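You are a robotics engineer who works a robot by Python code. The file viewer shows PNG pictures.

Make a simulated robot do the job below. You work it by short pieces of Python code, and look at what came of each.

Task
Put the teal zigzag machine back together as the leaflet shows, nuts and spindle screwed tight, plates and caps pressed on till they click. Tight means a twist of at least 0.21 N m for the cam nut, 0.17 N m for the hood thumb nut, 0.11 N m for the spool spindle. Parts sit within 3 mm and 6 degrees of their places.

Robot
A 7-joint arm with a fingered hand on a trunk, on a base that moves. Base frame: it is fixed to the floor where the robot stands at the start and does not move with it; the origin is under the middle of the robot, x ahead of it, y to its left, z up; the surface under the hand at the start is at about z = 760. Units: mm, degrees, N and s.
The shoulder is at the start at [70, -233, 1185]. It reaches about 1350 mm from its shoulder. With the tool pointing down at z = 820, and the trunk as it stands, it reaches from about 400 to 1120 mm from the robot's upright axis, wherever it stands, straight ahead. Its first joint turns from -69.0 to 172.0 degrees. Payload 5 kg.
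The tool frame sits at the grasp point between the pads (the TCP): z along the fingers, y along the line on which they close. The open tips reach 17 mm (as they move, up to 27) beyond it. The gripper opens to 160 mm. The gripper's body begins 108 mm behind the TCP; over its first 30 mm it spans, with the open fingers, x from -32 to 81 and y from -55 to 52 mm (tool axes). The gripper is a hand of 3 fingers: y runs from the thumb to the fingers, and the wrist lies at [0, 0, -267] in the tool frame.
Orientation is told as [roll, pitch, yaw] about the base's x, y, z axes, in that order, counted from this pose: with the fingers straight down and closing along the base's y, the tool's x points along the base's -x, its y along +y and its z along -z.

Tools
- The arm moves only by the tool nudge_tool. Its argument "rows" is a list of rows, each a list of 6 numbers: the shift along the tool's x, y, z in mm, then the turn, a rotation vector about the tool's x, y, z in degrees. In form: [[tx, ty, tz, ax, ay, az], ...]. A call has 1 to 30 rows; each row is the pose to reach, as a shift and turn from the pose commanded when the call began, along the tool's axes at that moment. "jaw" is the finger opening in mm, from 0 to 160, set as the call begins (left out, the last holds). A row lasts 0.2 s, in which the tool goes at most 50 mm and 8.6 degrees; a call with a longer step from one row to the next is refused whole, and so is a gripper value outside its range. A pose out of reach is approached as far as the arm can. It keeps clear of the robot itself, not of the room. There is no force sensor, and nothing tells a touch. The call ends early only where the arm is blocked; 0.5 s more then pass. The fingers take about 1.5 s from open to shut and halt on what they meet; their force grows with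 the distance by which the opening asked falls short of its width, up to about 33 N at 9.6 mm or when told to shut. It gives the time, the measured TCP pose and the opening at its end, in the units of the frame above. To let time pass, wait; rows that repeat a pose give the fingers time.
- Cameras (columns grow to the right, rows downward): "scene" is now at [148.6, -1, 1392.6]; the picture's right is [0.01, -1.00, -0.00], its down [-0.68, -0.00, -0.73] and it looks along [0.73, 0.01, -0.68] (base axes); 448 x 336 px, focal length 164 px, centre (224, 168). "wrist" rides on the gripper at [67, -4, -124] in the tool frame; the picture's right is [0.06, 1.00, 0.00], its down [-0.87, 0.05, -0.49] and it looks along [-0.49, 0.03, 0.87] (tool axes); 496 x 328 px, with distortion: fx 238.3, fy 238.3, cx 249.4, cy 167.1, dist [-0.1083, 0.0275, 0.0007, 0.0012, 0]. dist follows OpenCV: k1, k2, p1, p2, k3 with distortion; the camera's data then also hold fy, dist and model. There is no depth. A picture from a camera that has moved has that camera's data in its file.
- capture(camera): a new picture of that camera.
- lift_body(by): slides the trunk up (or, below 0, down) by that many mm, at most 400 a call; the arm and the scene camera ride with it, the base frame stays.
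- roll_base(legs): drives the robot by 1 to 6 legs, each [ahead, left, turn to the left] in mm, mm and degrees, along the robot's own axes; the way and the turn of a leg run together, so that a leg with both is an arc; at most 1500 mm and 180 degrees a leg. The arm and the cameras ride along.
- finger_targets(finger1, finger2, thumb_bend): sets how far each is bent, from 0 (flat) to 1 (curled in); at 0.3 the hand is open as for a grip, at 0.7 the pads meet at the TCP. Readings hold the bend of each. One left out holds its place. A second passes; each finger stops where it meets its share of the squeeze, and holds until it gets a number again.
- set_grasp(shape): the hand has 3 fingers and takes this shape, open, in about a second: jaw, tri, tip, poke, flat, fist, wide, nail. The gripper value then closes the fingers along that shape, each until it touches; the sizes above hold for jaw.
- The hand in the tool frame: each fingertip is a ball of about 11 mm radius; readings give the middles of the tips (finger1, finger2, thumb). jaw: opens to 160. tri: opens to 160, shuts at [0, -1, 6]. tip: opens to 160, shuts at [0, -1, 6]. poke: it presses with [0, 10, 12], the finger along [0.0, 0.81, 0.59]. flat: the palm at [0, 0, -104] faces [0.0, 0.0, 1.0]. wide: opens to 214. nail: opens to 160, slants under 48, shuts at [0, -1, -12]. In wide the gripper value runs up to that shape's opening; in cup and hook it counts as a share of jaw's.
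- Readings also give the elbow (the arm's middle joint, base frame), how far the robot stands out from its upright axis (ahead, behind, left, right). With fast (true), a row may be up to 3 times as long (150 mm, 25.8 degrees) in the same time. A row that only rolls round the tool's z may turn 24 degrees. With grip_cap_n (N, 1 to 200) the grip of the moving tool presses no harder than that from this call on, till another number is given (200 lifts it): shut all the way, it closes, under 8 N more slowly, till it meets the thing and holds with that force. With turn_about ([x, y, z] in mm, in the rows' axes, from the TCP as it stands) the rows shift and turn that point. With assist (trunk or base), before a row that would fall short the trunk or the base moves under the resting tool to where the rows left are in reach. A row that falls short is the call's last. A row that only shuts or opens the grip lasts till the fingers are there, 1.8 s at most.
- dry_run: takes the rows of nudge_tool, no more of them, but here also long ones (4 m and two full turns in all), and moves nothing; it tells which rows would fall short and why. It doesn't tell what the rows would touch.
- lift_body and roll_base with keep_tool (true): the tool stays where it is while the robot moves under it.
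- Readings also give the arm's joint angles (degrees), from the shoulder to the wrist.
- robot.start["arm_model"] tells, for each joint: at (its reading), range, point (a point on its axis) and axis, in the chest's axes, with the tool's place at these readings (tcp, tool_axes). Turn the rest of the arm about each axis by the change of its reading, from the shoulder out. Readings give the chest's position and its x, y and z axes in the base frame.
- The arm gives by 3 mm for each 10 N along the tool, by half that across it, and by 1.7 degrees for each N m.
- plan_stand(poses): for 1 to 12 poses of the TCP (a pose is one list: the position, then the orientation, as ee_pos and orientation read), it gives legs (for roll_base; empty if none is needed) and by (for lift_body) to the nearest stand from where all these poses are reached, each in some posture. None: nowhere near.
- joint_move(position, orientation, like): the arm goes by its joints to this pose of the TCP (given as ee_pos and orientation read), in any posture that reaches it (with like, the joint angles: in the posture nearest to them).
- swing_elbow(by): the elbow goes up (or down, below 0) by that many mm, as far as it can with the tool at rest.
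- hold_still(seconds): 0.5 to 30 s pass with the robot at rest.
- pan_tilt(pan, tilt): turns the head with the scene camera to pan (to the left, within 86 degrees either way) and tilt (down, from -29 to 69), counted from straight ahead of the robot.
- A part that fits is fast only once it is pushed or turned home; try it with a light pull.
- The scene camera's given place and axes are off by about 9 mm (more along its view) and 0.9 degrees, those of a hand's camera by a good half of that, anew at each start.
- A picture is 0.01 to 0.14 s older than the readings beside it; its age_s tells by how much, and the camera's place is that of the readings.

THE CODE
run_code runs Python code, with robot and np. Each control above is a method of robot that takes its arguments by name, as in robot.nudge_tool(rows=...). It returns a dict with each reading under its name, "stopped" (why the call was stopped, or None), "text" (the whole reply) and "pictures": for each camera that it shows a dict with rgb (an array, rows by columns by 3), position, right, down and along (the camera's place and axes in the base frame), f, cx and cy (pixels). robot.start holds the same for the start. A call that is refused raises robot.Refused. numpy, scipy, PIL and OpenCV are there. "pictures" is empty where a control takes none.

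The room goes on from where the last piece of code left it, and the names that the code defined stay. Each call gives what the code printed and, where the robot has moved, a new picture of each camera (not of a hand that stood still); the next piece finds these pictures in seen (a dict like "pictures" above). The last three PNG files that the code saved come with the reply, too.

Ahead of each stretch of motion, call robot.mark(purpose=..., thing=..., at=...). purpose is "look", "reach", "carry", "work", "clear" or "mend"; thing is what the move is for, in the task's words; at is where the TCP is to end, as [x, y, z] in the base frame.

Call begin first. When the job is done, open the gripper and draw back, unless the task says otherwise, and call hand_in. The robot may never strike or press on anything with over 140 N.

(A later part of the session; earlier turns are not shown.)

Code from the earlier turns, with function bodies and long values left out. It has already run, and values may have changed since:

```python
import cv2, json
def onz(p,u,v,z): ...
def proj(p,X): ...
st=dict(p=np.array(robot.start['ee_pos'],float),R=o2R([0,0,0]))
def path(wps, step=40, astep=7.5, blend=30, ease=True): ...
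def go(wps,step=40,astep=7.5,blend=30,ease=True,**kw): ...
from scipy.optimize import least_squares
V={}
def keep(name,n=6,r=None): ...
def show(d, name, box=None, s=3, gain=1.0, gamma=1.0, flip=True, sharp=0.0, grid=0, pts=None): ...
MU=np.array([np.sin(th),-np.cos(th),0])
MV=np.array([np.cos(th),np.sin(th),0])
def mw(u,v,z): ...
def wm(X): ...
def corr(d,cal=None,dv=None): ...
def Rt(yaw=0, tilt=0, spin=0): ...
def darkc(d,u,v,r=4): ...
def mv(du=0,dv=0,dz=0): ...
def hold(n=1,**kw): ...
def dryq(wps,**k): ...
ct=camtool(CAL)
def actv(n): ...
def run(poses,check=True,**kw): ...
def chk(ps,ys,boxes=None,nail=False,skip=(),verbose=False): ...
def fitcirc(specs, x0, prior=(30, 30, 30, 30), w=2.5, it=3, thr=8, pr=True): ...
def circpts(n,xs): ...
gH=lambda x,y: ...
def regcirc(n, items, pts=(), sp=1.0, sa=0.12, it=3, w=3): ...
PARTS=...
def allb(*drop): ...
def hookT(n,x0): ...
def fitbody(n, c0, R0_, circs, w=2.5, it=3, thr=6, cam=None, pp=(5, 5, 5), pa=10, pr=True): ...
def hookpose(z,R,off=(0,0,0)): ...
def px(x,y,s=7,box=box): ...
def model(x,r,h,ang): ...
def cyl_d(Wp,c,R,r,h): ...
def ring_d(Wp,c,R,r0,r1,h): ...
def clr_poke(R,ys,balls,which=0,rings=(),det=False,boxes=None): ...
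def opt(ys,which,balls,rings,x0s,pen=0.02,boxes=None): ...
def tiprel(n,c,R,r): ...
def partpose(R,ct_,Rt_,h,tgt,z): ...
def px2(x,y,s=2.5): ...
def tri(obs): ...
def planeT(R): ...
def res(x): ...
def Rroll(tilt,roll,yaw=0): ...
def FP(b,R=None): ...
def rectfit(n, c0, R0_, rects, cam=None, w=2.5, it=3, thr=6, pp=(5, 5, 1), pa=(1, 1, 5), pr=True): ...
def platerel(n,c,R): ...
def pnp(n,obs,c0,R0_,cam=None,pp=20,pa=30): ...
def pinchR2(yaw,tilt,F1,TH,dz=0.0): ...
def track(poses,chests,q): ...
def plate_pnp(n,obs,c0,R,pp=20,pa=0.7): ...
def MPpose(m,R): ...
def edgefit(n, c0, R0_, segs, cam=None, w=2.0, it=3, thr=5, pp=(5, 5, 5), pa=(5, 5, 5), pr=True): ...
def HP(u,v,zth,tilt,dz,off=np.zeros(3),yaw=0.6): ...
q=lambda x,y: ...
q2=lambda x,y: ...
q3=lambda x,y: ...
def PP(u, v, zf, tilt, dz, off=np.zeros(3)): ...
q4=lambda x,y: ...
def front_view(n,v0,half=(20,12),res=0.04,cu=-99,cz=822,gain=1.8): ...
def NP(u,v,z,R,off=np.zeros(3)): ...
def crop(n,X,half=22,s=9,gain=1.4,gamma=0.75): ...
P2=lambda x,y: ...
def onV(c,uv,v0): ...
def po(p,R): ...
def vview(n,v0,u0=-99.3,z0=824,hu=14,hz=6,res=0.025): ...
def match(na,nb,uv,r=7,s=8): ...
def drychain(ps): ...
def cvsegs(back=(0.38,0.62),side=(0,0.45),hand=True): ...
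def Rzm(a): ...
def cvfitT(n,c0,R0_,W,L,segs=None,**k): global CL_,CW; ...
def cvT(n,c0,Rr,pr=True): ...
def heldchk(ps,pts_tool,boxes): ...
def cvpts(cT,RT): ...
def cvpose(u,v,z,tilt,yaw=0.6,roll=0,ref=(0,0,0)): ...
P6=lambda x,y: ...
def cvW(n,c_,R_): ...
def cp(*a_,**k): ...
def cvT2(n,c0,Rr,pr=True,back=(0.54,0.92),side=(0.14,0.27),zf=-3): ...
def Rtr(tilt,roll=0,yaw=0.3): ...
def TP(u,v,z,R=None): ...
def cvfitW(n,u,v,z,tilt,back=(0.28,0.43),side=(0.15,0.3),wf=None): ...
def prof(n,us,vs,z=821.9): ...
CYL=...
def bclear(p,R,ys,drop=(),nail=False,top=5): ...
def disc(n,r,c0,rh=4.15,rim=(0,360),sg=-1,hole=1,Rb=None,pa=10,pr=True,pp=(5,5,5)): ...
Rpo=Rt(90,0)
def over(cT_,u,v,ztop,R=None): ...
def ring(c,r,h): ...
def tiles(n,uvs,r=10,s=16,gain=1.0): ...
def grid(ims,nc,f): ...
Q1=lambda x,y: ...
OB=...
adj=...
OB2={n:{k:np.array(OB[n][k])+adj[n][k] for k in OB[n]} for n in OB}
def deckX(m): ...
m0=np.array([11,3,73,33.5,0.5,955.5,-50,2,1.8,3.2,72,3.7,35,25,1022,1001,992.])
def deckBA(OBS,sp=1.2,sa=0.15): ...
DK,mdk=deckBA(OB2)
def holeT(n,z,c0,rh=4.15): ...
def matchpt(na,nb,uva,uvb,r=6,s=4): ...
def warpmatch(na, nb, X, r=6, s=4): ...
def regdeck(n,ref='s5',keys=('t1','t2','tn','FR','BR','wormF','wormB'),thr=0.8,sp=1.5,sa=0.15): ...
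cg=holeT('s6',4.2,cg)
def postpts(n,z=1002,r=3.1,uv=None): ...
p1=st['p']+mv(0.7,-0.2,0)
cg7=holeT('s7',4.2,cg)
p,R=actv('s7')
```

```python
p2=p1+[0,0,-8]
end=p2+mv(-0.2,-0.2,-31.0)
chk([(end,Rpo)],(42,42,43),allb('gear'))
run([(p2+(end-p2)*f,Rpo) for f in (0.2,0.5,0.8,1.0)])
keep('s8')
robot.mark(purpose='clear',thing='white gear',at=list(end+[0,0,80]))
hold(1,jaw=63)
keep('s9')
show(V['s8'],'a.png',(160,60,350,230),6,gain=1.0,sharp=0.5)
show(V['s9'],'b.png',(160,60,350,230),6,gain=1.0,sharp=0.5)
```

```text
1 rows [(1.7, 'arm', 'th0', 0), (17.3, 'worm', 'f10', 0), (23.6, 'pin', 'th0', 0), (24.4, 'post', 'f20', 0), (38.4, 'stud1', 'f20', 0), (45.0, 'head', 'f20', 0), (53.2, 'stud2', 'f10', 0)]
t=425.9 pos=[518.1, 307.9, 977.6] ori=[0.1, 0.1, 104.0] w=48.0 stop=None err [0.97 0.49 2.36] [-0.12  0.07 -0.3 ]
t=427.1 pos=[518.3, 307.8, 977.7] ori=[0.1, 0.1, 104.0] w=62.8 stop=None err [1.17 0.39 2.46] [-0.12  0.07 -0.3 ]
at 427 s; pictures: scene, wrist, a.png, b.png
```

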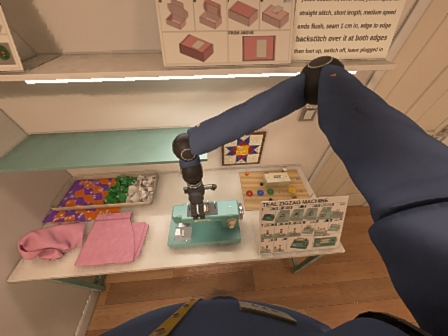

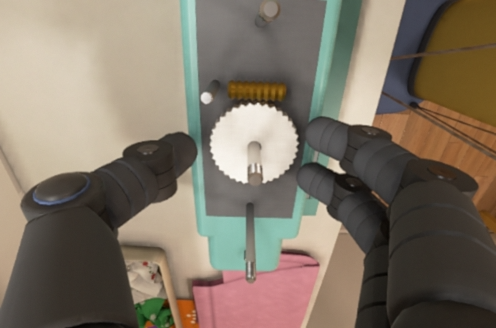

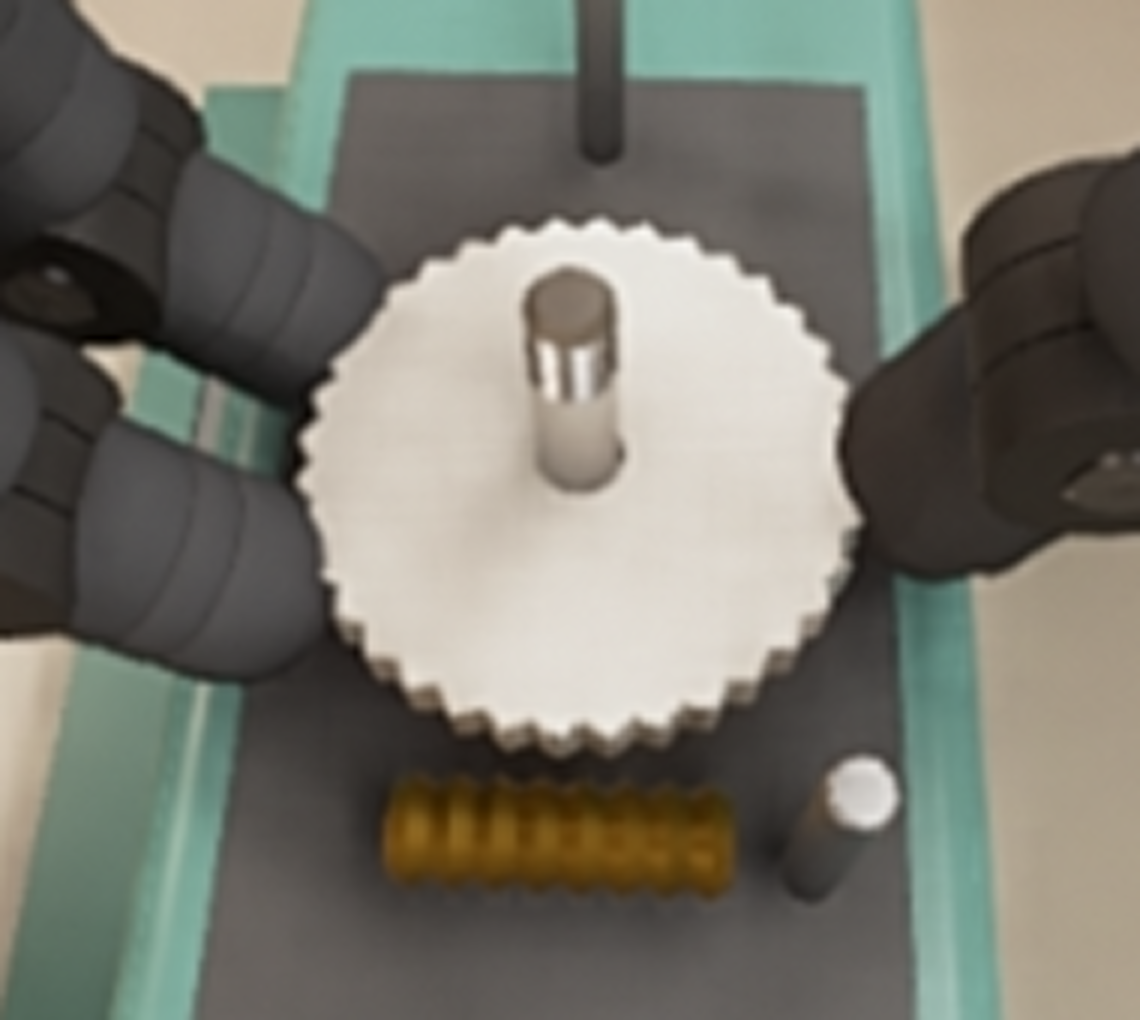

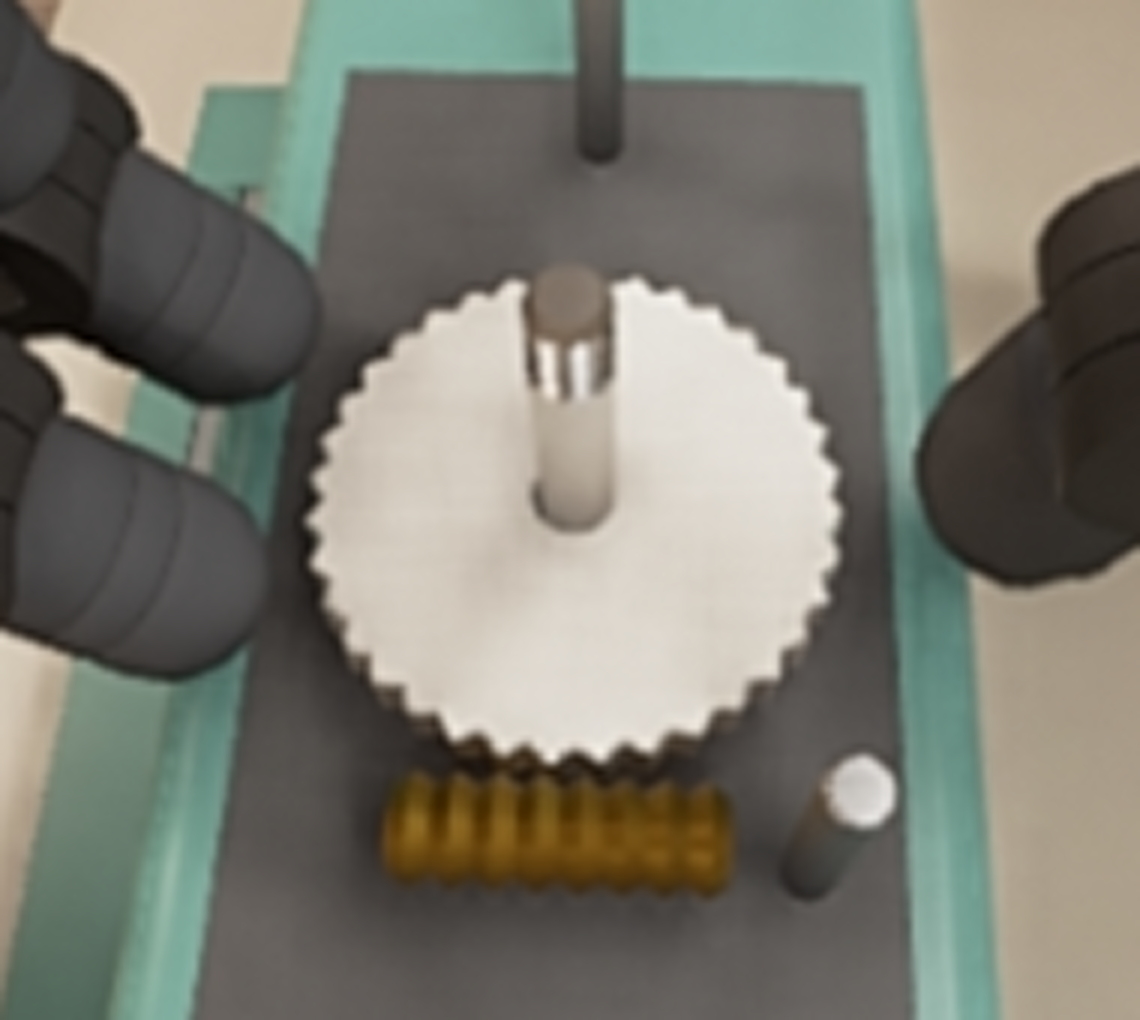

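```python
regdeck('s9',keys=('t1','t2','tn','wormF','wormB','BL'),thr=0.7)
xg=fitcirc({'s9':(0,360,-1)},[2.1,2.1,964,27.05],prior=(0.4,0.4,5,0.05),thr=10)
PARTS.pop('gear');CYL.pop('gear');PARTS.pop('plate',None)
robot.mark(purpose='reach',thing='blue cam',at=list(mw(367.8,193,786)))
def hovp(u,v,z,R,yc): return mw(u,v,z)-R@np.array([0,yc,0])
bc=hovp(367.5,193,785,Rpo,1.7)
wps=[(st['p']+mv(0,0,62),Rpo),(mw(100,45,1066),Rpo),(mw(290,150,1000),Rpo),(bc+mv(-6,-3,85),Rpo),(bc+[0,0,36],Rpo)]
ps=path(wps,step=42,astep=7,blend=35);chk(ps,(42,42,43),allb());print(dryq(wps),bclear(bc,Rpo,(38,38,39),drop=('blue',)))
```

```text
s9 dv [ 1.22  0.76  0.99  0.12  0.11 -0.09] {'t1': 0.52, 't2': 0.96, 'tn': 0.94, 'wormF': 0.85, 'wormB': 0.95, 'BL': 0.77} res [-0.1 -0.   0.1 -0.5  0.3  0.3 -0.1  0.1 -0.1  0. ]
circle [  2.64   2.38 965.49  27.06] D=54.1 n [71] rms px 0.63
16 rows [(21.2, 'stud2', 'f20', 3), (23.6, 'arm', 'th0', 0), (23.6, 'pin', 'th0', 0), (24.4, 'post', 'f20', 0), (25.5, 'worm', 'f10', 0), (26.2, 'blue', 'f20', 15), (27.9, 'nut2', 'th0', 15)]
ok [(12.2, 'nut2', 'th0'), (18.3, 'nut1', 'f10'), (32.0, 'green', 'f10'), (33.2, 'red', 'f20'), (34.5, 'hood', 'th1')]
at 427 s; pictures: scene, wrist
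```

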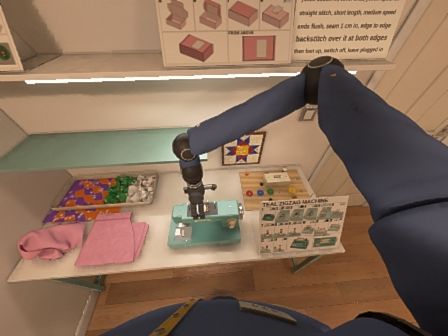

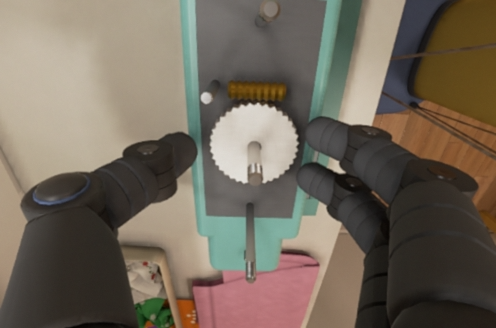

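```python
run(ps[:3]);
```

```text
t=428.8 pos=[536.8, 278.4, 1047.5] ori=[0.1, 0.1, 104.0] w=63.0 stop=None err [-3.32  1.66 -0.13] [-0.12  0.07 -0.3 ]
at 429 s; pictures: scene, wrist
```

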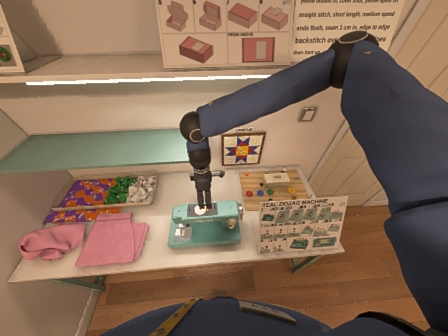

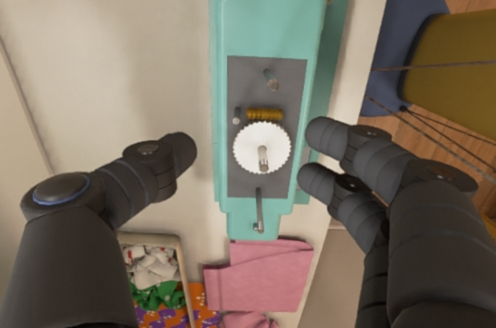

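```python
run(ps[3:],jaw=54)
def findhole(n,u,v,z,rh=4.15):
    d=V[n];d['dv']=np.zeros(6);c=corr(d);uv=darkc(d,*proj(c,mw(u,v,z))[0],r=7);uv=darkc(d,*uv,r=6);g=wm(onz(c,*uv,z))
    x=fitcirc({n:(0,360,0)},[g[0],g[1],z,rh],prior=(5,5,0.01,0.3));p,R=actv(n);t=R.T@(mw(*x[:3])-p);print('in tool',t.round(2));return x,t
keep('t1');xh,tt=findhole('t1',367.8,193,781.3)
show(V['t1'],'a.png',(130,40,370,230),5,gain=1.3,gamma=0.9,sharp=0.5,pts=circpts('t1',[xh,(xh[0],xh[1],781.3,23.5)]));print(st['r']['fingertips'])
```

```text
t=432.5 pos=[791.9, -1.2, 821.3] ori=[0.1, 0.1, 104.0] w=53.4 stop=None err [ 0.02 -1.51  0.3 ] [-0.12  0.07 -0.3 ]
circle [367.53 193.83 781.3    4.2 ] D=8.4 n [72] rms px 0.12
in tool [-0.41  0.89 40.11]
[[14.6, 38.0, 7.2], [-15.1, 37.1, 7.2], [-0.8, -39.6, 5.3]]
at 433 s; pictures: scene, wrist, a.png
```

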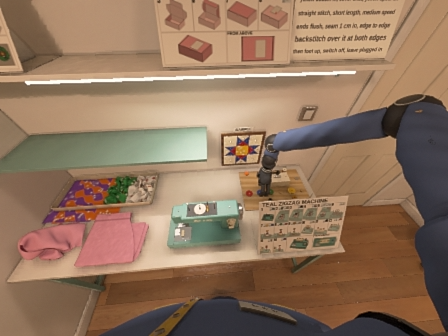

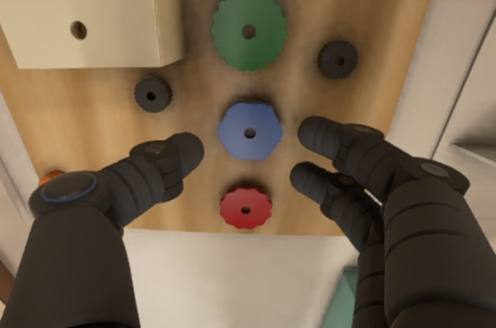

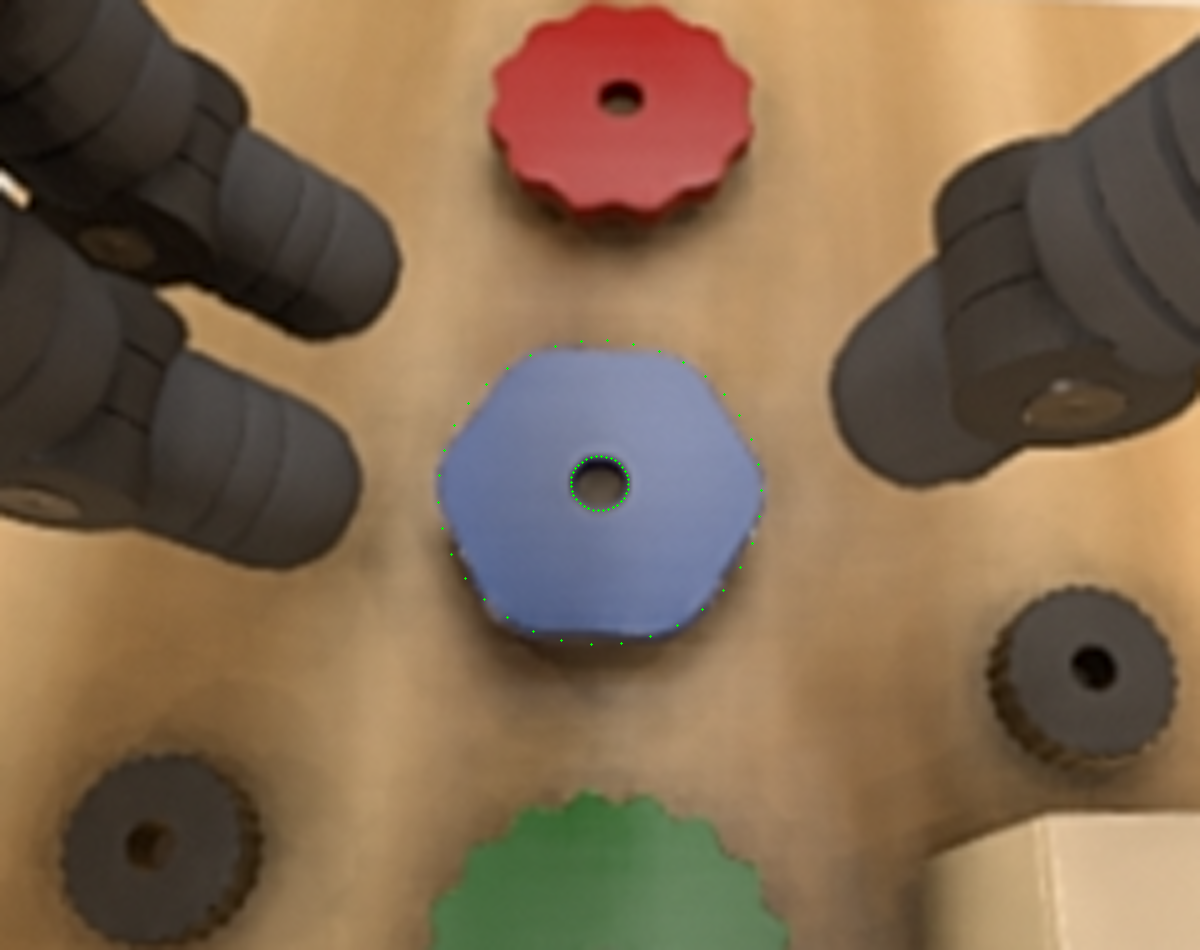

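```python
def pickdisc(tt,R,zdrop,yc=1.7,cap=12,jaw=25,lift=None,at=None,thing=''):
    tg=st['p']+R@np.array([tt[0],tt[1]-yc,0])+[0,0,-zdrop]
    go([(tg+[0,0,zdrop/2],R),(tg,R)],step=15)
    hold(1,jaw=jaw,grip_cap_n=cap);print(st['r']['fingertips'])
    robot.mark(purpose='carry',thing=thing,at=list(at))
    lift=mv(0,0,0) if lift is None else lift
    run([(tg+lift*f+[0,0,z],R) for f,z in ((0.05,4),(0.35,14),(1,30))])
    return tg
tg=pickdisc(tt,Rpo,37.0,at=mw(2,2,975),thing='blue cam',lift=mv(-3,-1,0))
keep('t2');print(st['r']['fingertips'])
cb_=holeT('t2',4.2,(0.5,2));print(cb_)
def ringT(c,r,z=None): return proj(ct,np.array([[c[0]+r*np.cos(t),c[1]+r*np.sin(t),c[2] if z is None else z] for t in np.linspace(0,2*np.pi,60)]))
show(V['t2'],'a.png',(170,80,340,220),7,gain=1.3,gamma=0.9,sharp=0.5,pts=np.vstack([ringT(cb_,4.15),ringT(cb_,23.5)]))
```

```text
t=433.8 pos=[793.4, -1.3, 786.1] ori=[0.2, 0.1, 104.0] w=53.5 stop=None err [ 0.83 -2.21  2.1 ] [-0.15  0.17 -0.3 ]
t=434.5 pos=[793.9, -1.1, 786.3] ori=[0.1, 0.1, 104.0] w=39.6 stop=None err [ 1.33 -2.01  2.3 ] [-0.12  0.07 -0.3 ]
[[14.5, 30.4, 6.6], [-14.3, 31.3, 6.4], [-0.2, -33.2, 5.0]]
t=435.6 pos=[790.1, 2.9, 815.0] ori=[0.0, 0.1, 104.0] w=40.3 stop=None err [-0.76 -0.67  1.  ] [-0.1  -0.02 -0.3 ]
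[[14.5, 30.4, 6.6], [-15.3, 30.3, 5.5], [0.4, -31.0, 4.4]]
[-1.07  2.7   4.2 ]
at 436 s; pictures: scene, wrist, a.png
```

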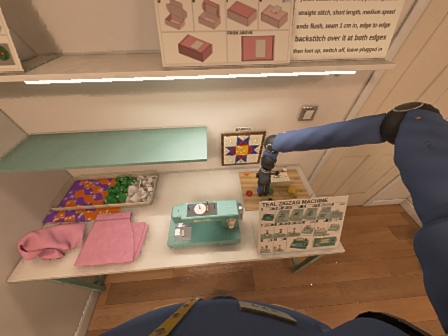

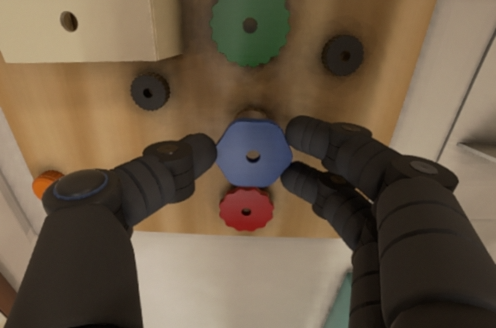

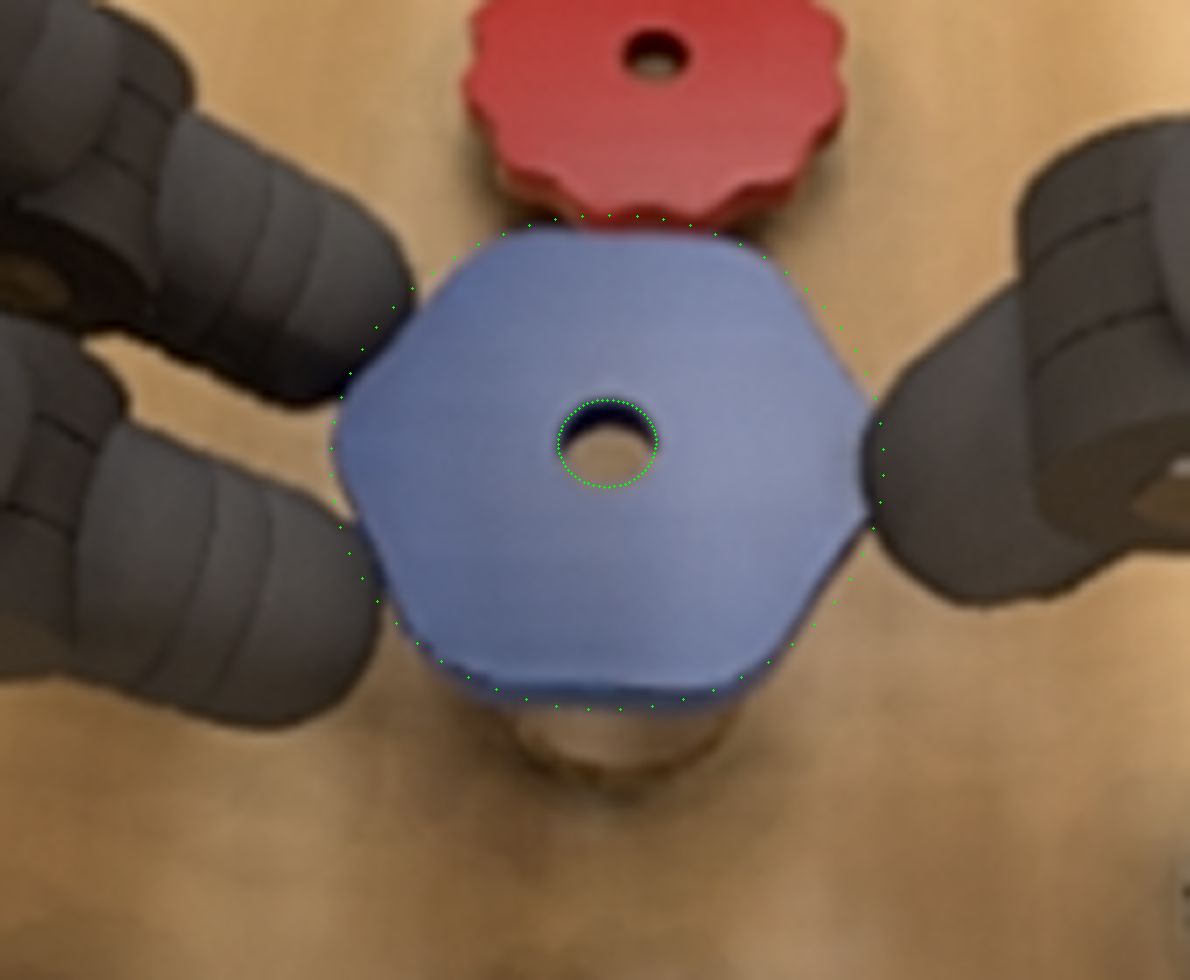

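```python
cb_=holeT('t2',5.1,cb_)
PARTS.pop('blue');CYL.pop('blue')
PO=wm(DK['tp'])
def topost(c_,th,pre,gap=5,ys=(31,31,32),r=24,off=(0.2,-0.6,-1.2),go_=True):
    hv=over(c_,PO[0]+off[0],PO[1]+off[1],1002+th+gap+off[2])
    wps=pre+[(mw(105,30,1062),Rt(88,0)),(hv[0]+mv(6,0,36),Rpo),hv]
    ps=path(wps,step=42,astep=7,blend=42);chk(ps,ys,allb());heldchk(ps,ring(c_,r,th),allb())
    if go_: run(ps)
topost(cb_,6.2,[(mw(345,180,890),Rpo),(mw(240,115,1020),Rpo)])
def atpost(n,c_,th,hole=1):
    keep(n);regdeck(n);c2=holeT(n,c_[2],c_);p,R=actv(n);h=wm(p+R@c2);print('hole',h.round(2),'post',PO.round(2),'gap %.1f'%(h[2]-th-1002),c2.round(2),st['r']['fingertips']);return c2,h
cb_,h=atpost('t3',cb_,6.2)
show(V['t3'],'a.png',(170,0,340,240),5,gain=1.1,sharp=0.5,pts=np.vstack([postpts('t3'),ringT(cb_,4.15)]))
```

```text
15 rows [(15.0, 'post', 'f20', 14), (22.8, 'stud2', 'f10', 11), (23.5, 'pin', 'th0', 14), (32.6, 'stud1', 'f20', 14), (36.2, 'worm', 'f10', 14), (43.5, 'red', 'f20', 0), (44.0, 'arm', 'th0', 14)]
held [(13.4, 'post', 14), (18.5, 'pin', 14), (24.1, 'stud2', 12), (24.3, 'stud1', 14), (38.1, 'worm', 14), (44.1, 'red', 0)]
t=439.0 pos=[518.9, 304.7, 1018.3] ori=[0.3, -0.2, 103.9] w=40.0 stop=None err [ 1.37 -0.93  1.2 ] [ 0.12  0.34 -0.4 ]
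t3 dv [-1.16  1.46  1.43  0.05 -0.01  0.12] {'t1': 0.91, 't2': 0.98, 'tn': 0.99, 'FR': 1.0, 'BR': 1.0, 'wormF': 0.97, 'wormB': 0.96} res [-0.   0.1 -0.  -0.   0.2  0.1 -0.  -0.  -0.1  0.1 -0.1 -0.1  0.1 -0.1]
hole [   2.24    2.55 1012.78] post [   2.14    2.12 1002.02] gap 4.6 [-1.85  2.58  5.1 ] [[14.5, 30.4, 6.6], [-15.3, 30.3, 5.5], [0.4, -31.0, 4.4]]
at 439 s; pictures: scene, wrist, a.png
```

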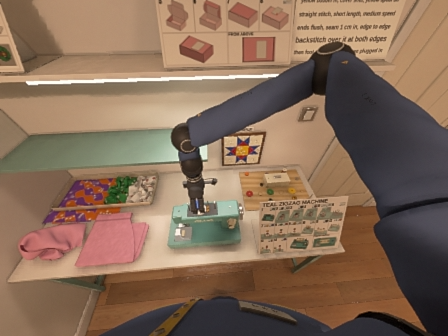

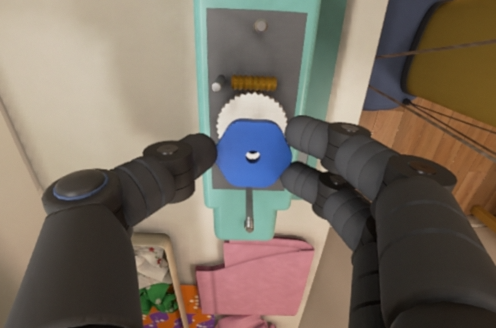

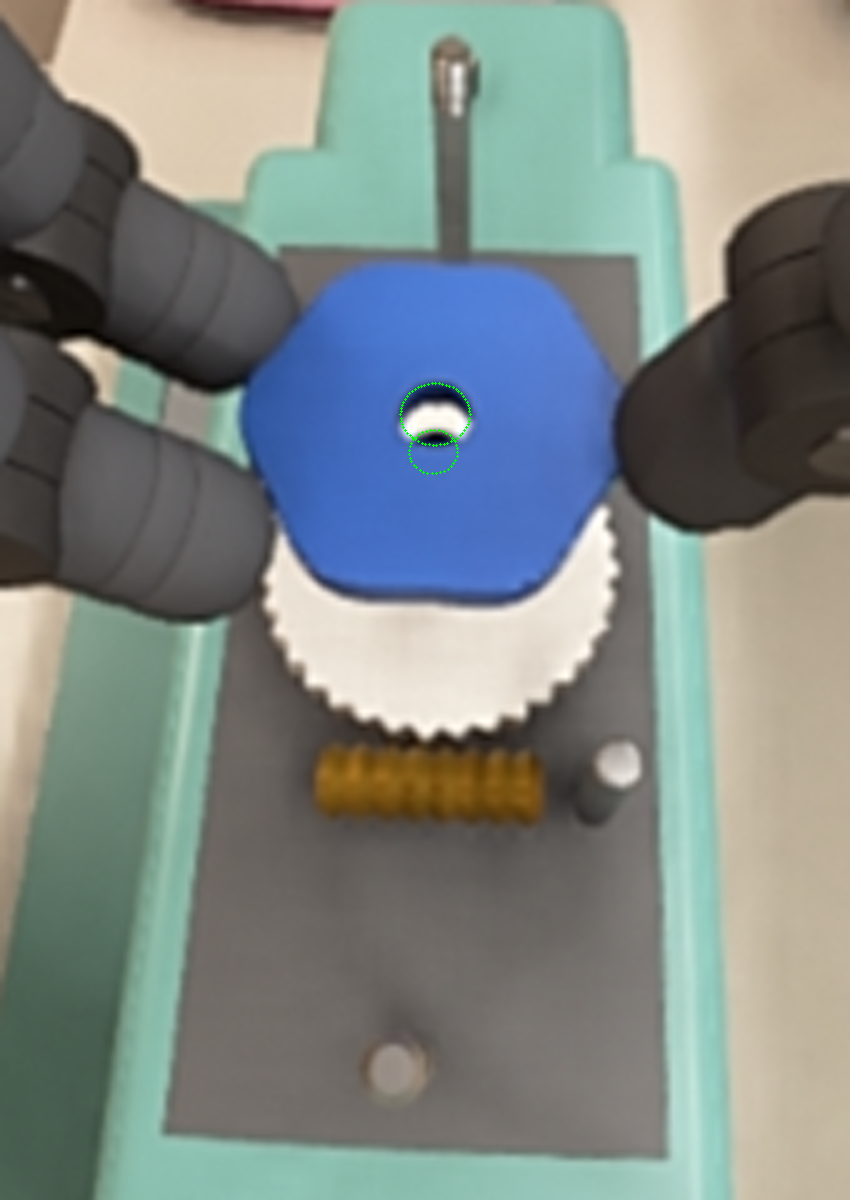

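```python
def thread(n,c_,h,th,extra=1.0):
    gap=h[2]-th-1002;d=gap+th+extra-2
    p1=st['p']+mv(PO[0]-h[0],PO[1]-h[1],0)
    zs=[z for z in np.arange(3,d-1,3.5)]+[d]
    run([(p1+[0,0,-z],Rpo) for z in zs]);keep(n);regdeck(n,thr=0.75)
    c2=holeT(n,c_[2],c_);p,R=actv(n);h2=wm(p+R@c2);print('hole',h2.round(2),c2.round(2),st['r']['fingertips'])
    show(V[n],'a.png',(190,95,320,210),8,gain=1.1,sharp=0.5,pts=postpts(n));return h2
h2=thread('t4',cb_,h,6.2)
```

```text
t=440.0 pos=[518.4, 305.3, 1007.8] ori=[0.2, -0.3, 103.9] w=39.9 stop=None err [ 1.32 -0.32  0.48] [ 0.24  0.27 -0.4 ]
t4 dv [-0.11  0.34  0.55  0.06  0.01 -0.05] {'t1': 0.77, 't2': 0.96, 'tn': 0.99, 'FR': 1.0, 'BR': 1.0, 'wormF': 0.98, 'wormB': 0.91} res [-0.2  0.2  0.   0.   0.2 -0.  -0.   0.  -0.1  0.1 -0.  -0.1  0.1 -0.4]
hole [   2.1     2.79 1003.37] [-1.67  2.69  5.1 ] [[14.5, 30.4, 6.6], [-15.3, 30.3, 5.5], [0.2, -30.2, 4.7]]
at 440 s; pictures: scene, wrist, a.png
```

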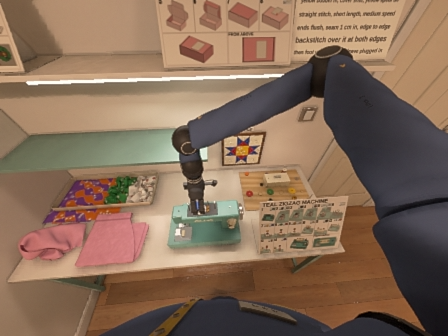

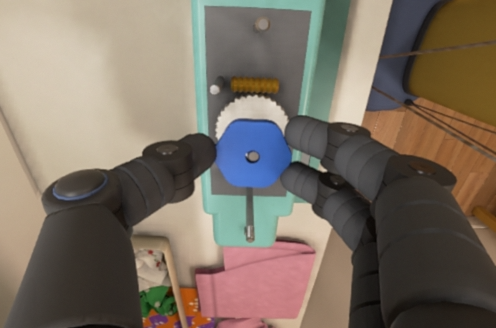

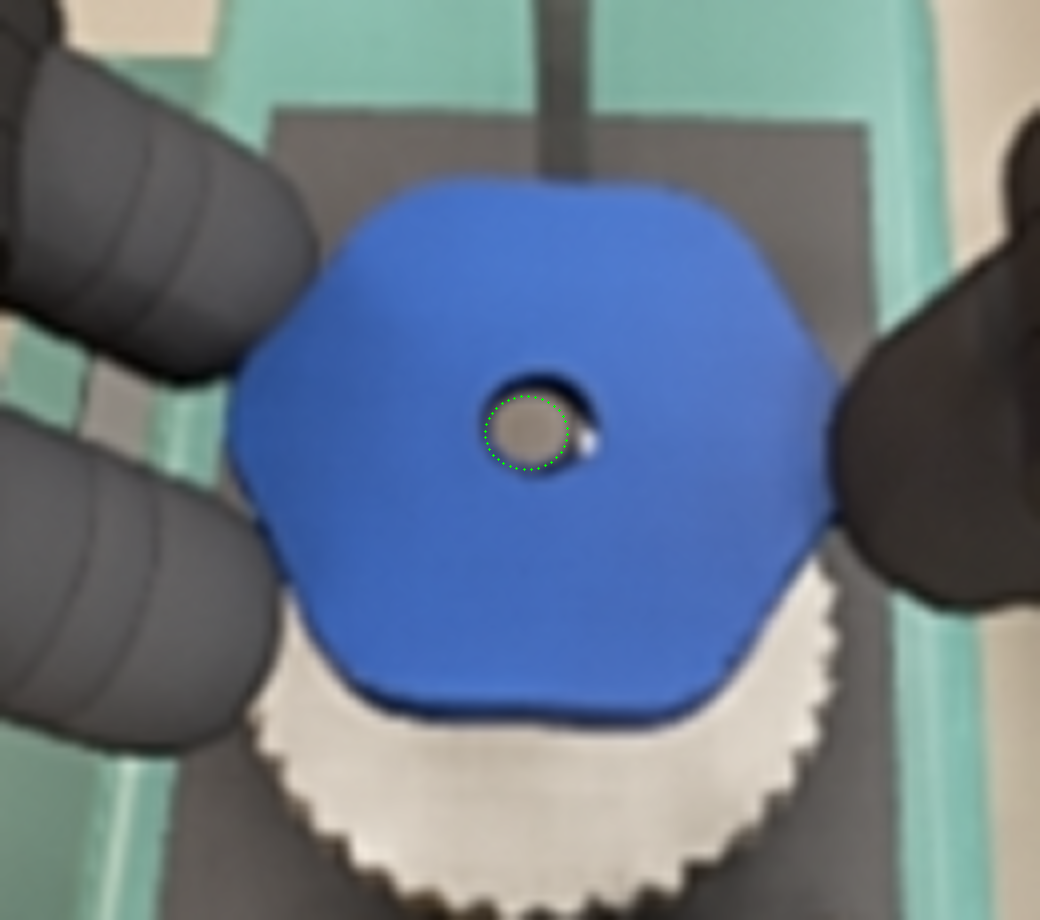

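```python
def slide(n,h2,ztop,thing,jaw=55):
    p2=st['p'].copy();end=p2+mv(0.3*(PO[0]-h2[0]),0.5*(PO[1]-h2[1]),ztop-h2[2]-0.8)
    L=p2[2]-end[2];fs=(0.2,0.5,0.8,1.0) if L>18 else ((0.35,0.75,1.0) if L>9 else (0.5,1.0))
    run([(p2+(end-p2)*f,Rpo) for f in fs]);keep(n+'a')
    robot.mark(purpose='clear',thing=thing,at=list(end+[0,0,70]))
    hold(1,jaw=jaw);keep(n)
    show(V[n+'a'],'a.png',(170,70,340,220),6,gain=1.1,sharp=0.5);show(V[n],'b.png',(170,70,340,220),6,gain=1.1,sharp=0.5)
slide('t5',h2,974.5,'blue cam')
```

```text
t=441.2 pos=[518.2, 306.7, 978.0] ori=[0.2, -0.3, 103.9] w=39.6 stop=None err [1.44 1.17 0.36] [ 0.24  0.27 -0.4 ]
t=442.3 pos=[518.3, 306.7, 977.6] ori=[0.2, -0.3, 103.9] w=54.6 stop=None err [ 1.54  1.17 -0.04] [ 0.24  0.27 -0.4 ]
at 442 s; pictures: scene, wrist, a.png, b.png
```

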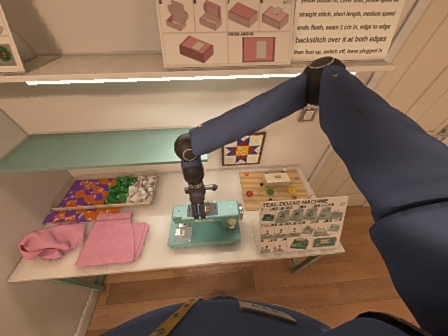

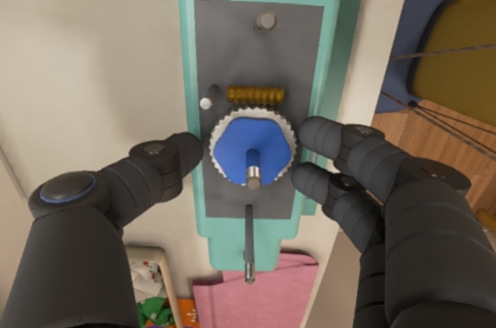

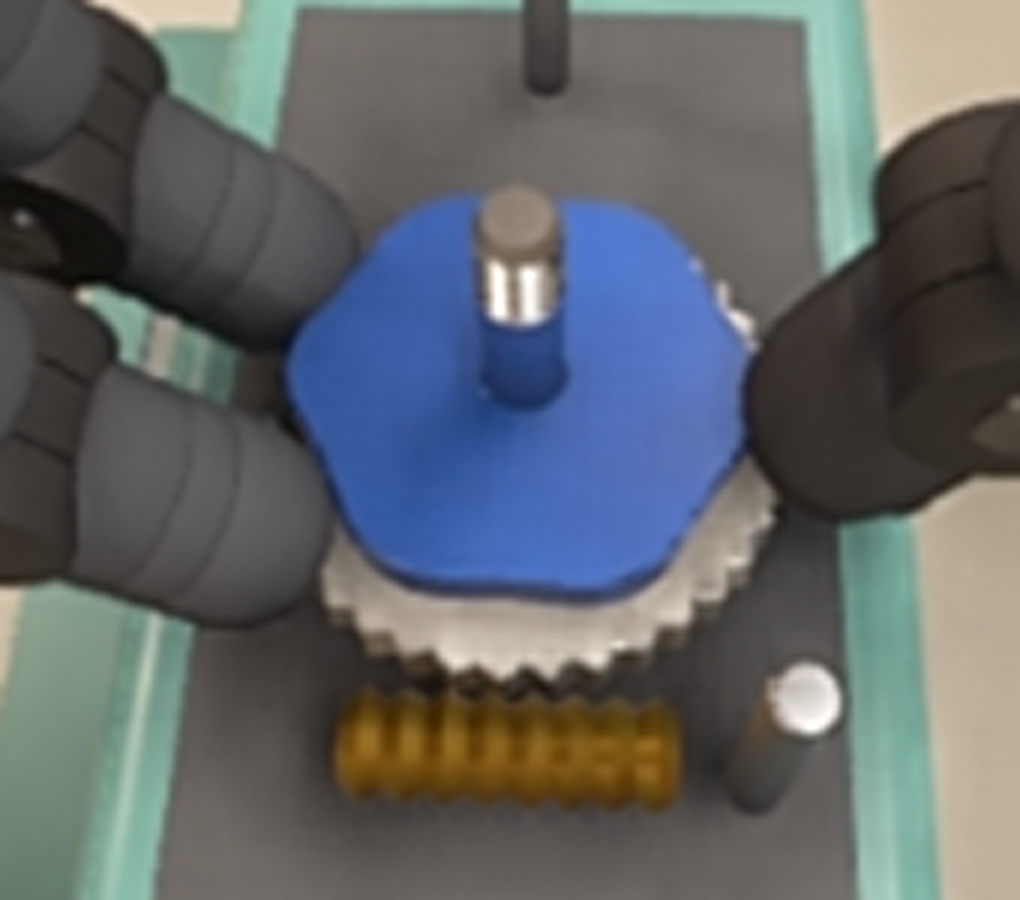

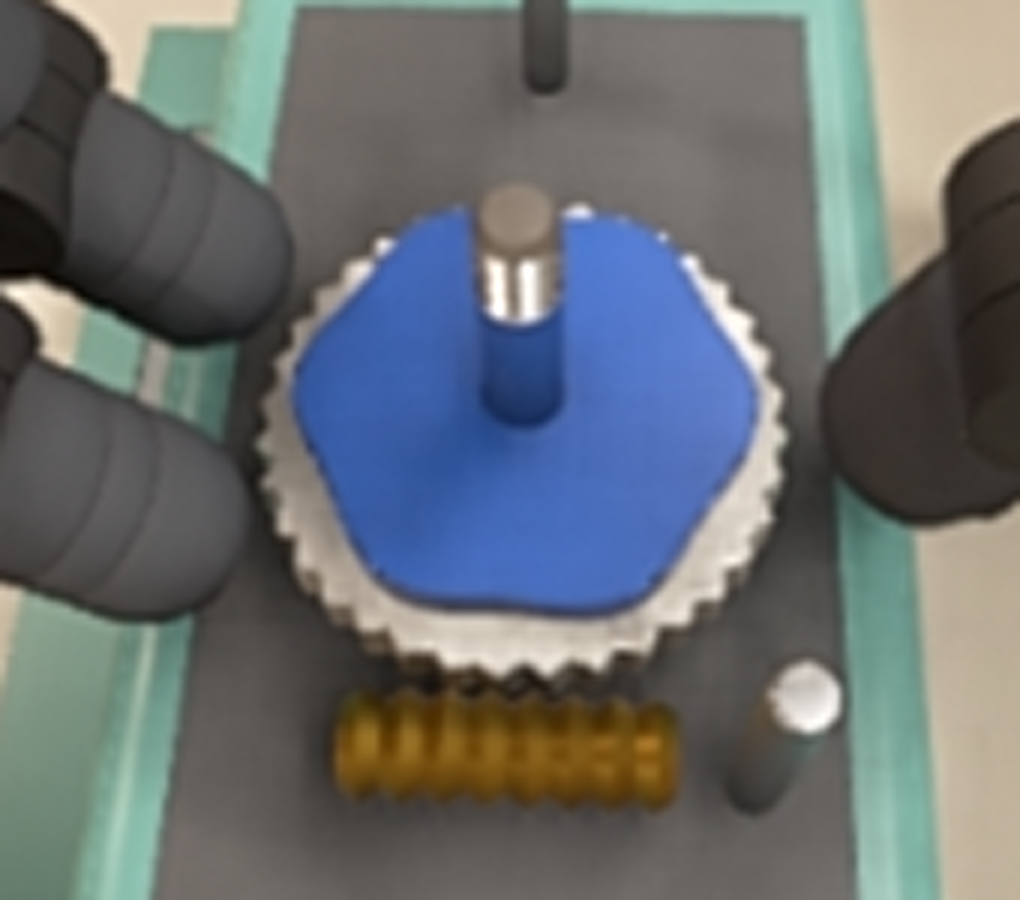

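```python
import inspect
for k in ('LA','LB'):
    print(k, V[k]['rgb'].shape, V[k].get('name'))
show(V['LA'],'a.png',None,2.5) if False else None
print([k for k in V])
```

```text
LA (328, 496, 3) LA
LB (328, 496, 3) LB
['W0', 'm0', 'LA', 'LB', 'm1', 'm2', 'm3', 'b1', 'b2', 'b3', 'b4', 'b5', 'b6', 'b7', 'b8', 'b9', 'b10', 'b11', 'b12', 'c0', 'c1', 'c2', 'c3', 'c4', 'c5', 'c6', 'd1', 'd2', 'd3', 'd4', 'd5', 'd6', 'd7', 'd8', 'd9', 'd10', 'd11', 'e1', 'e2', 'e3', 'e4', 'e5', 'e6', 'e7', 'e8', 'e9', 'e10', 'n1', 'n2', 'n3', 'n4', 'n5', 'n6', 'n7', 'n8', 'n9', 'n10', 'n11', 'n12', 'n13', 'n14', 'n15', 'n16', 'n17', 'n18', 'n19', 'n20', 'n21', 'n22', 'n23', 'n24', 'n25', 'n26', 'n27', 'n28', 'n29', 'n30', 'n31', 'n32', 'n33', 'n34', 'h1', 'h2', 'h3', 'h4', 'h5', 'h6', 'h7', 'h8', 'h9', 'h10', 'h11', 'h12', 'h13', 'h14', 'h15', 'h16', 'h17', 'c7', 'p1', 'p2', 'p3', 'p4', 'p5', 'p6', 'p7', 'p8', 'p9', 'p10', 'p11', 'p12', 'p13', 'p14', 'p15', 'p16', 'p17', 'p18', 'p19', 'p20', 'p21', 'p22', 'p23', 'p24', 'p25', 'p26', 'p27', 'p28', 'p29', 'p30', 'p31', 'q1', 'q2', 'q3', 'q4', 'q5', 'r1', 'r2', 'r3', 'r4', 'r5', 'r6', 'r7', 'r8', 'r9', 'r10', 'r11', 'r12', 'r13', 'r14', 'r15', 'r16', 'r17', 'r18', 'r19', 'r20', 'r21', 'r22', 'r23', 'r24', 'r25', 'r26', 'r27', 'r28', 'r29', 'r30', 'r31', 'r32', 'r33', 'r34', 's1', 's2', 's3', 's4', 's5', 's6', 's7', 's8', 's9', 't1', 't2', 't3', 't4', 't5a', 't5']
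at 442 s; pictures: none, as the robot has not moved
```

```python
show(V['LA'],'a.png',None,2.6,sharp=0.6);show(V['LB'],'b.png',None,2.6,sharp=0.6);show(V['t1'],'c.png',None,2.5)
```

```text
at 442 s; pictures: a.png, b.png, c.png
```

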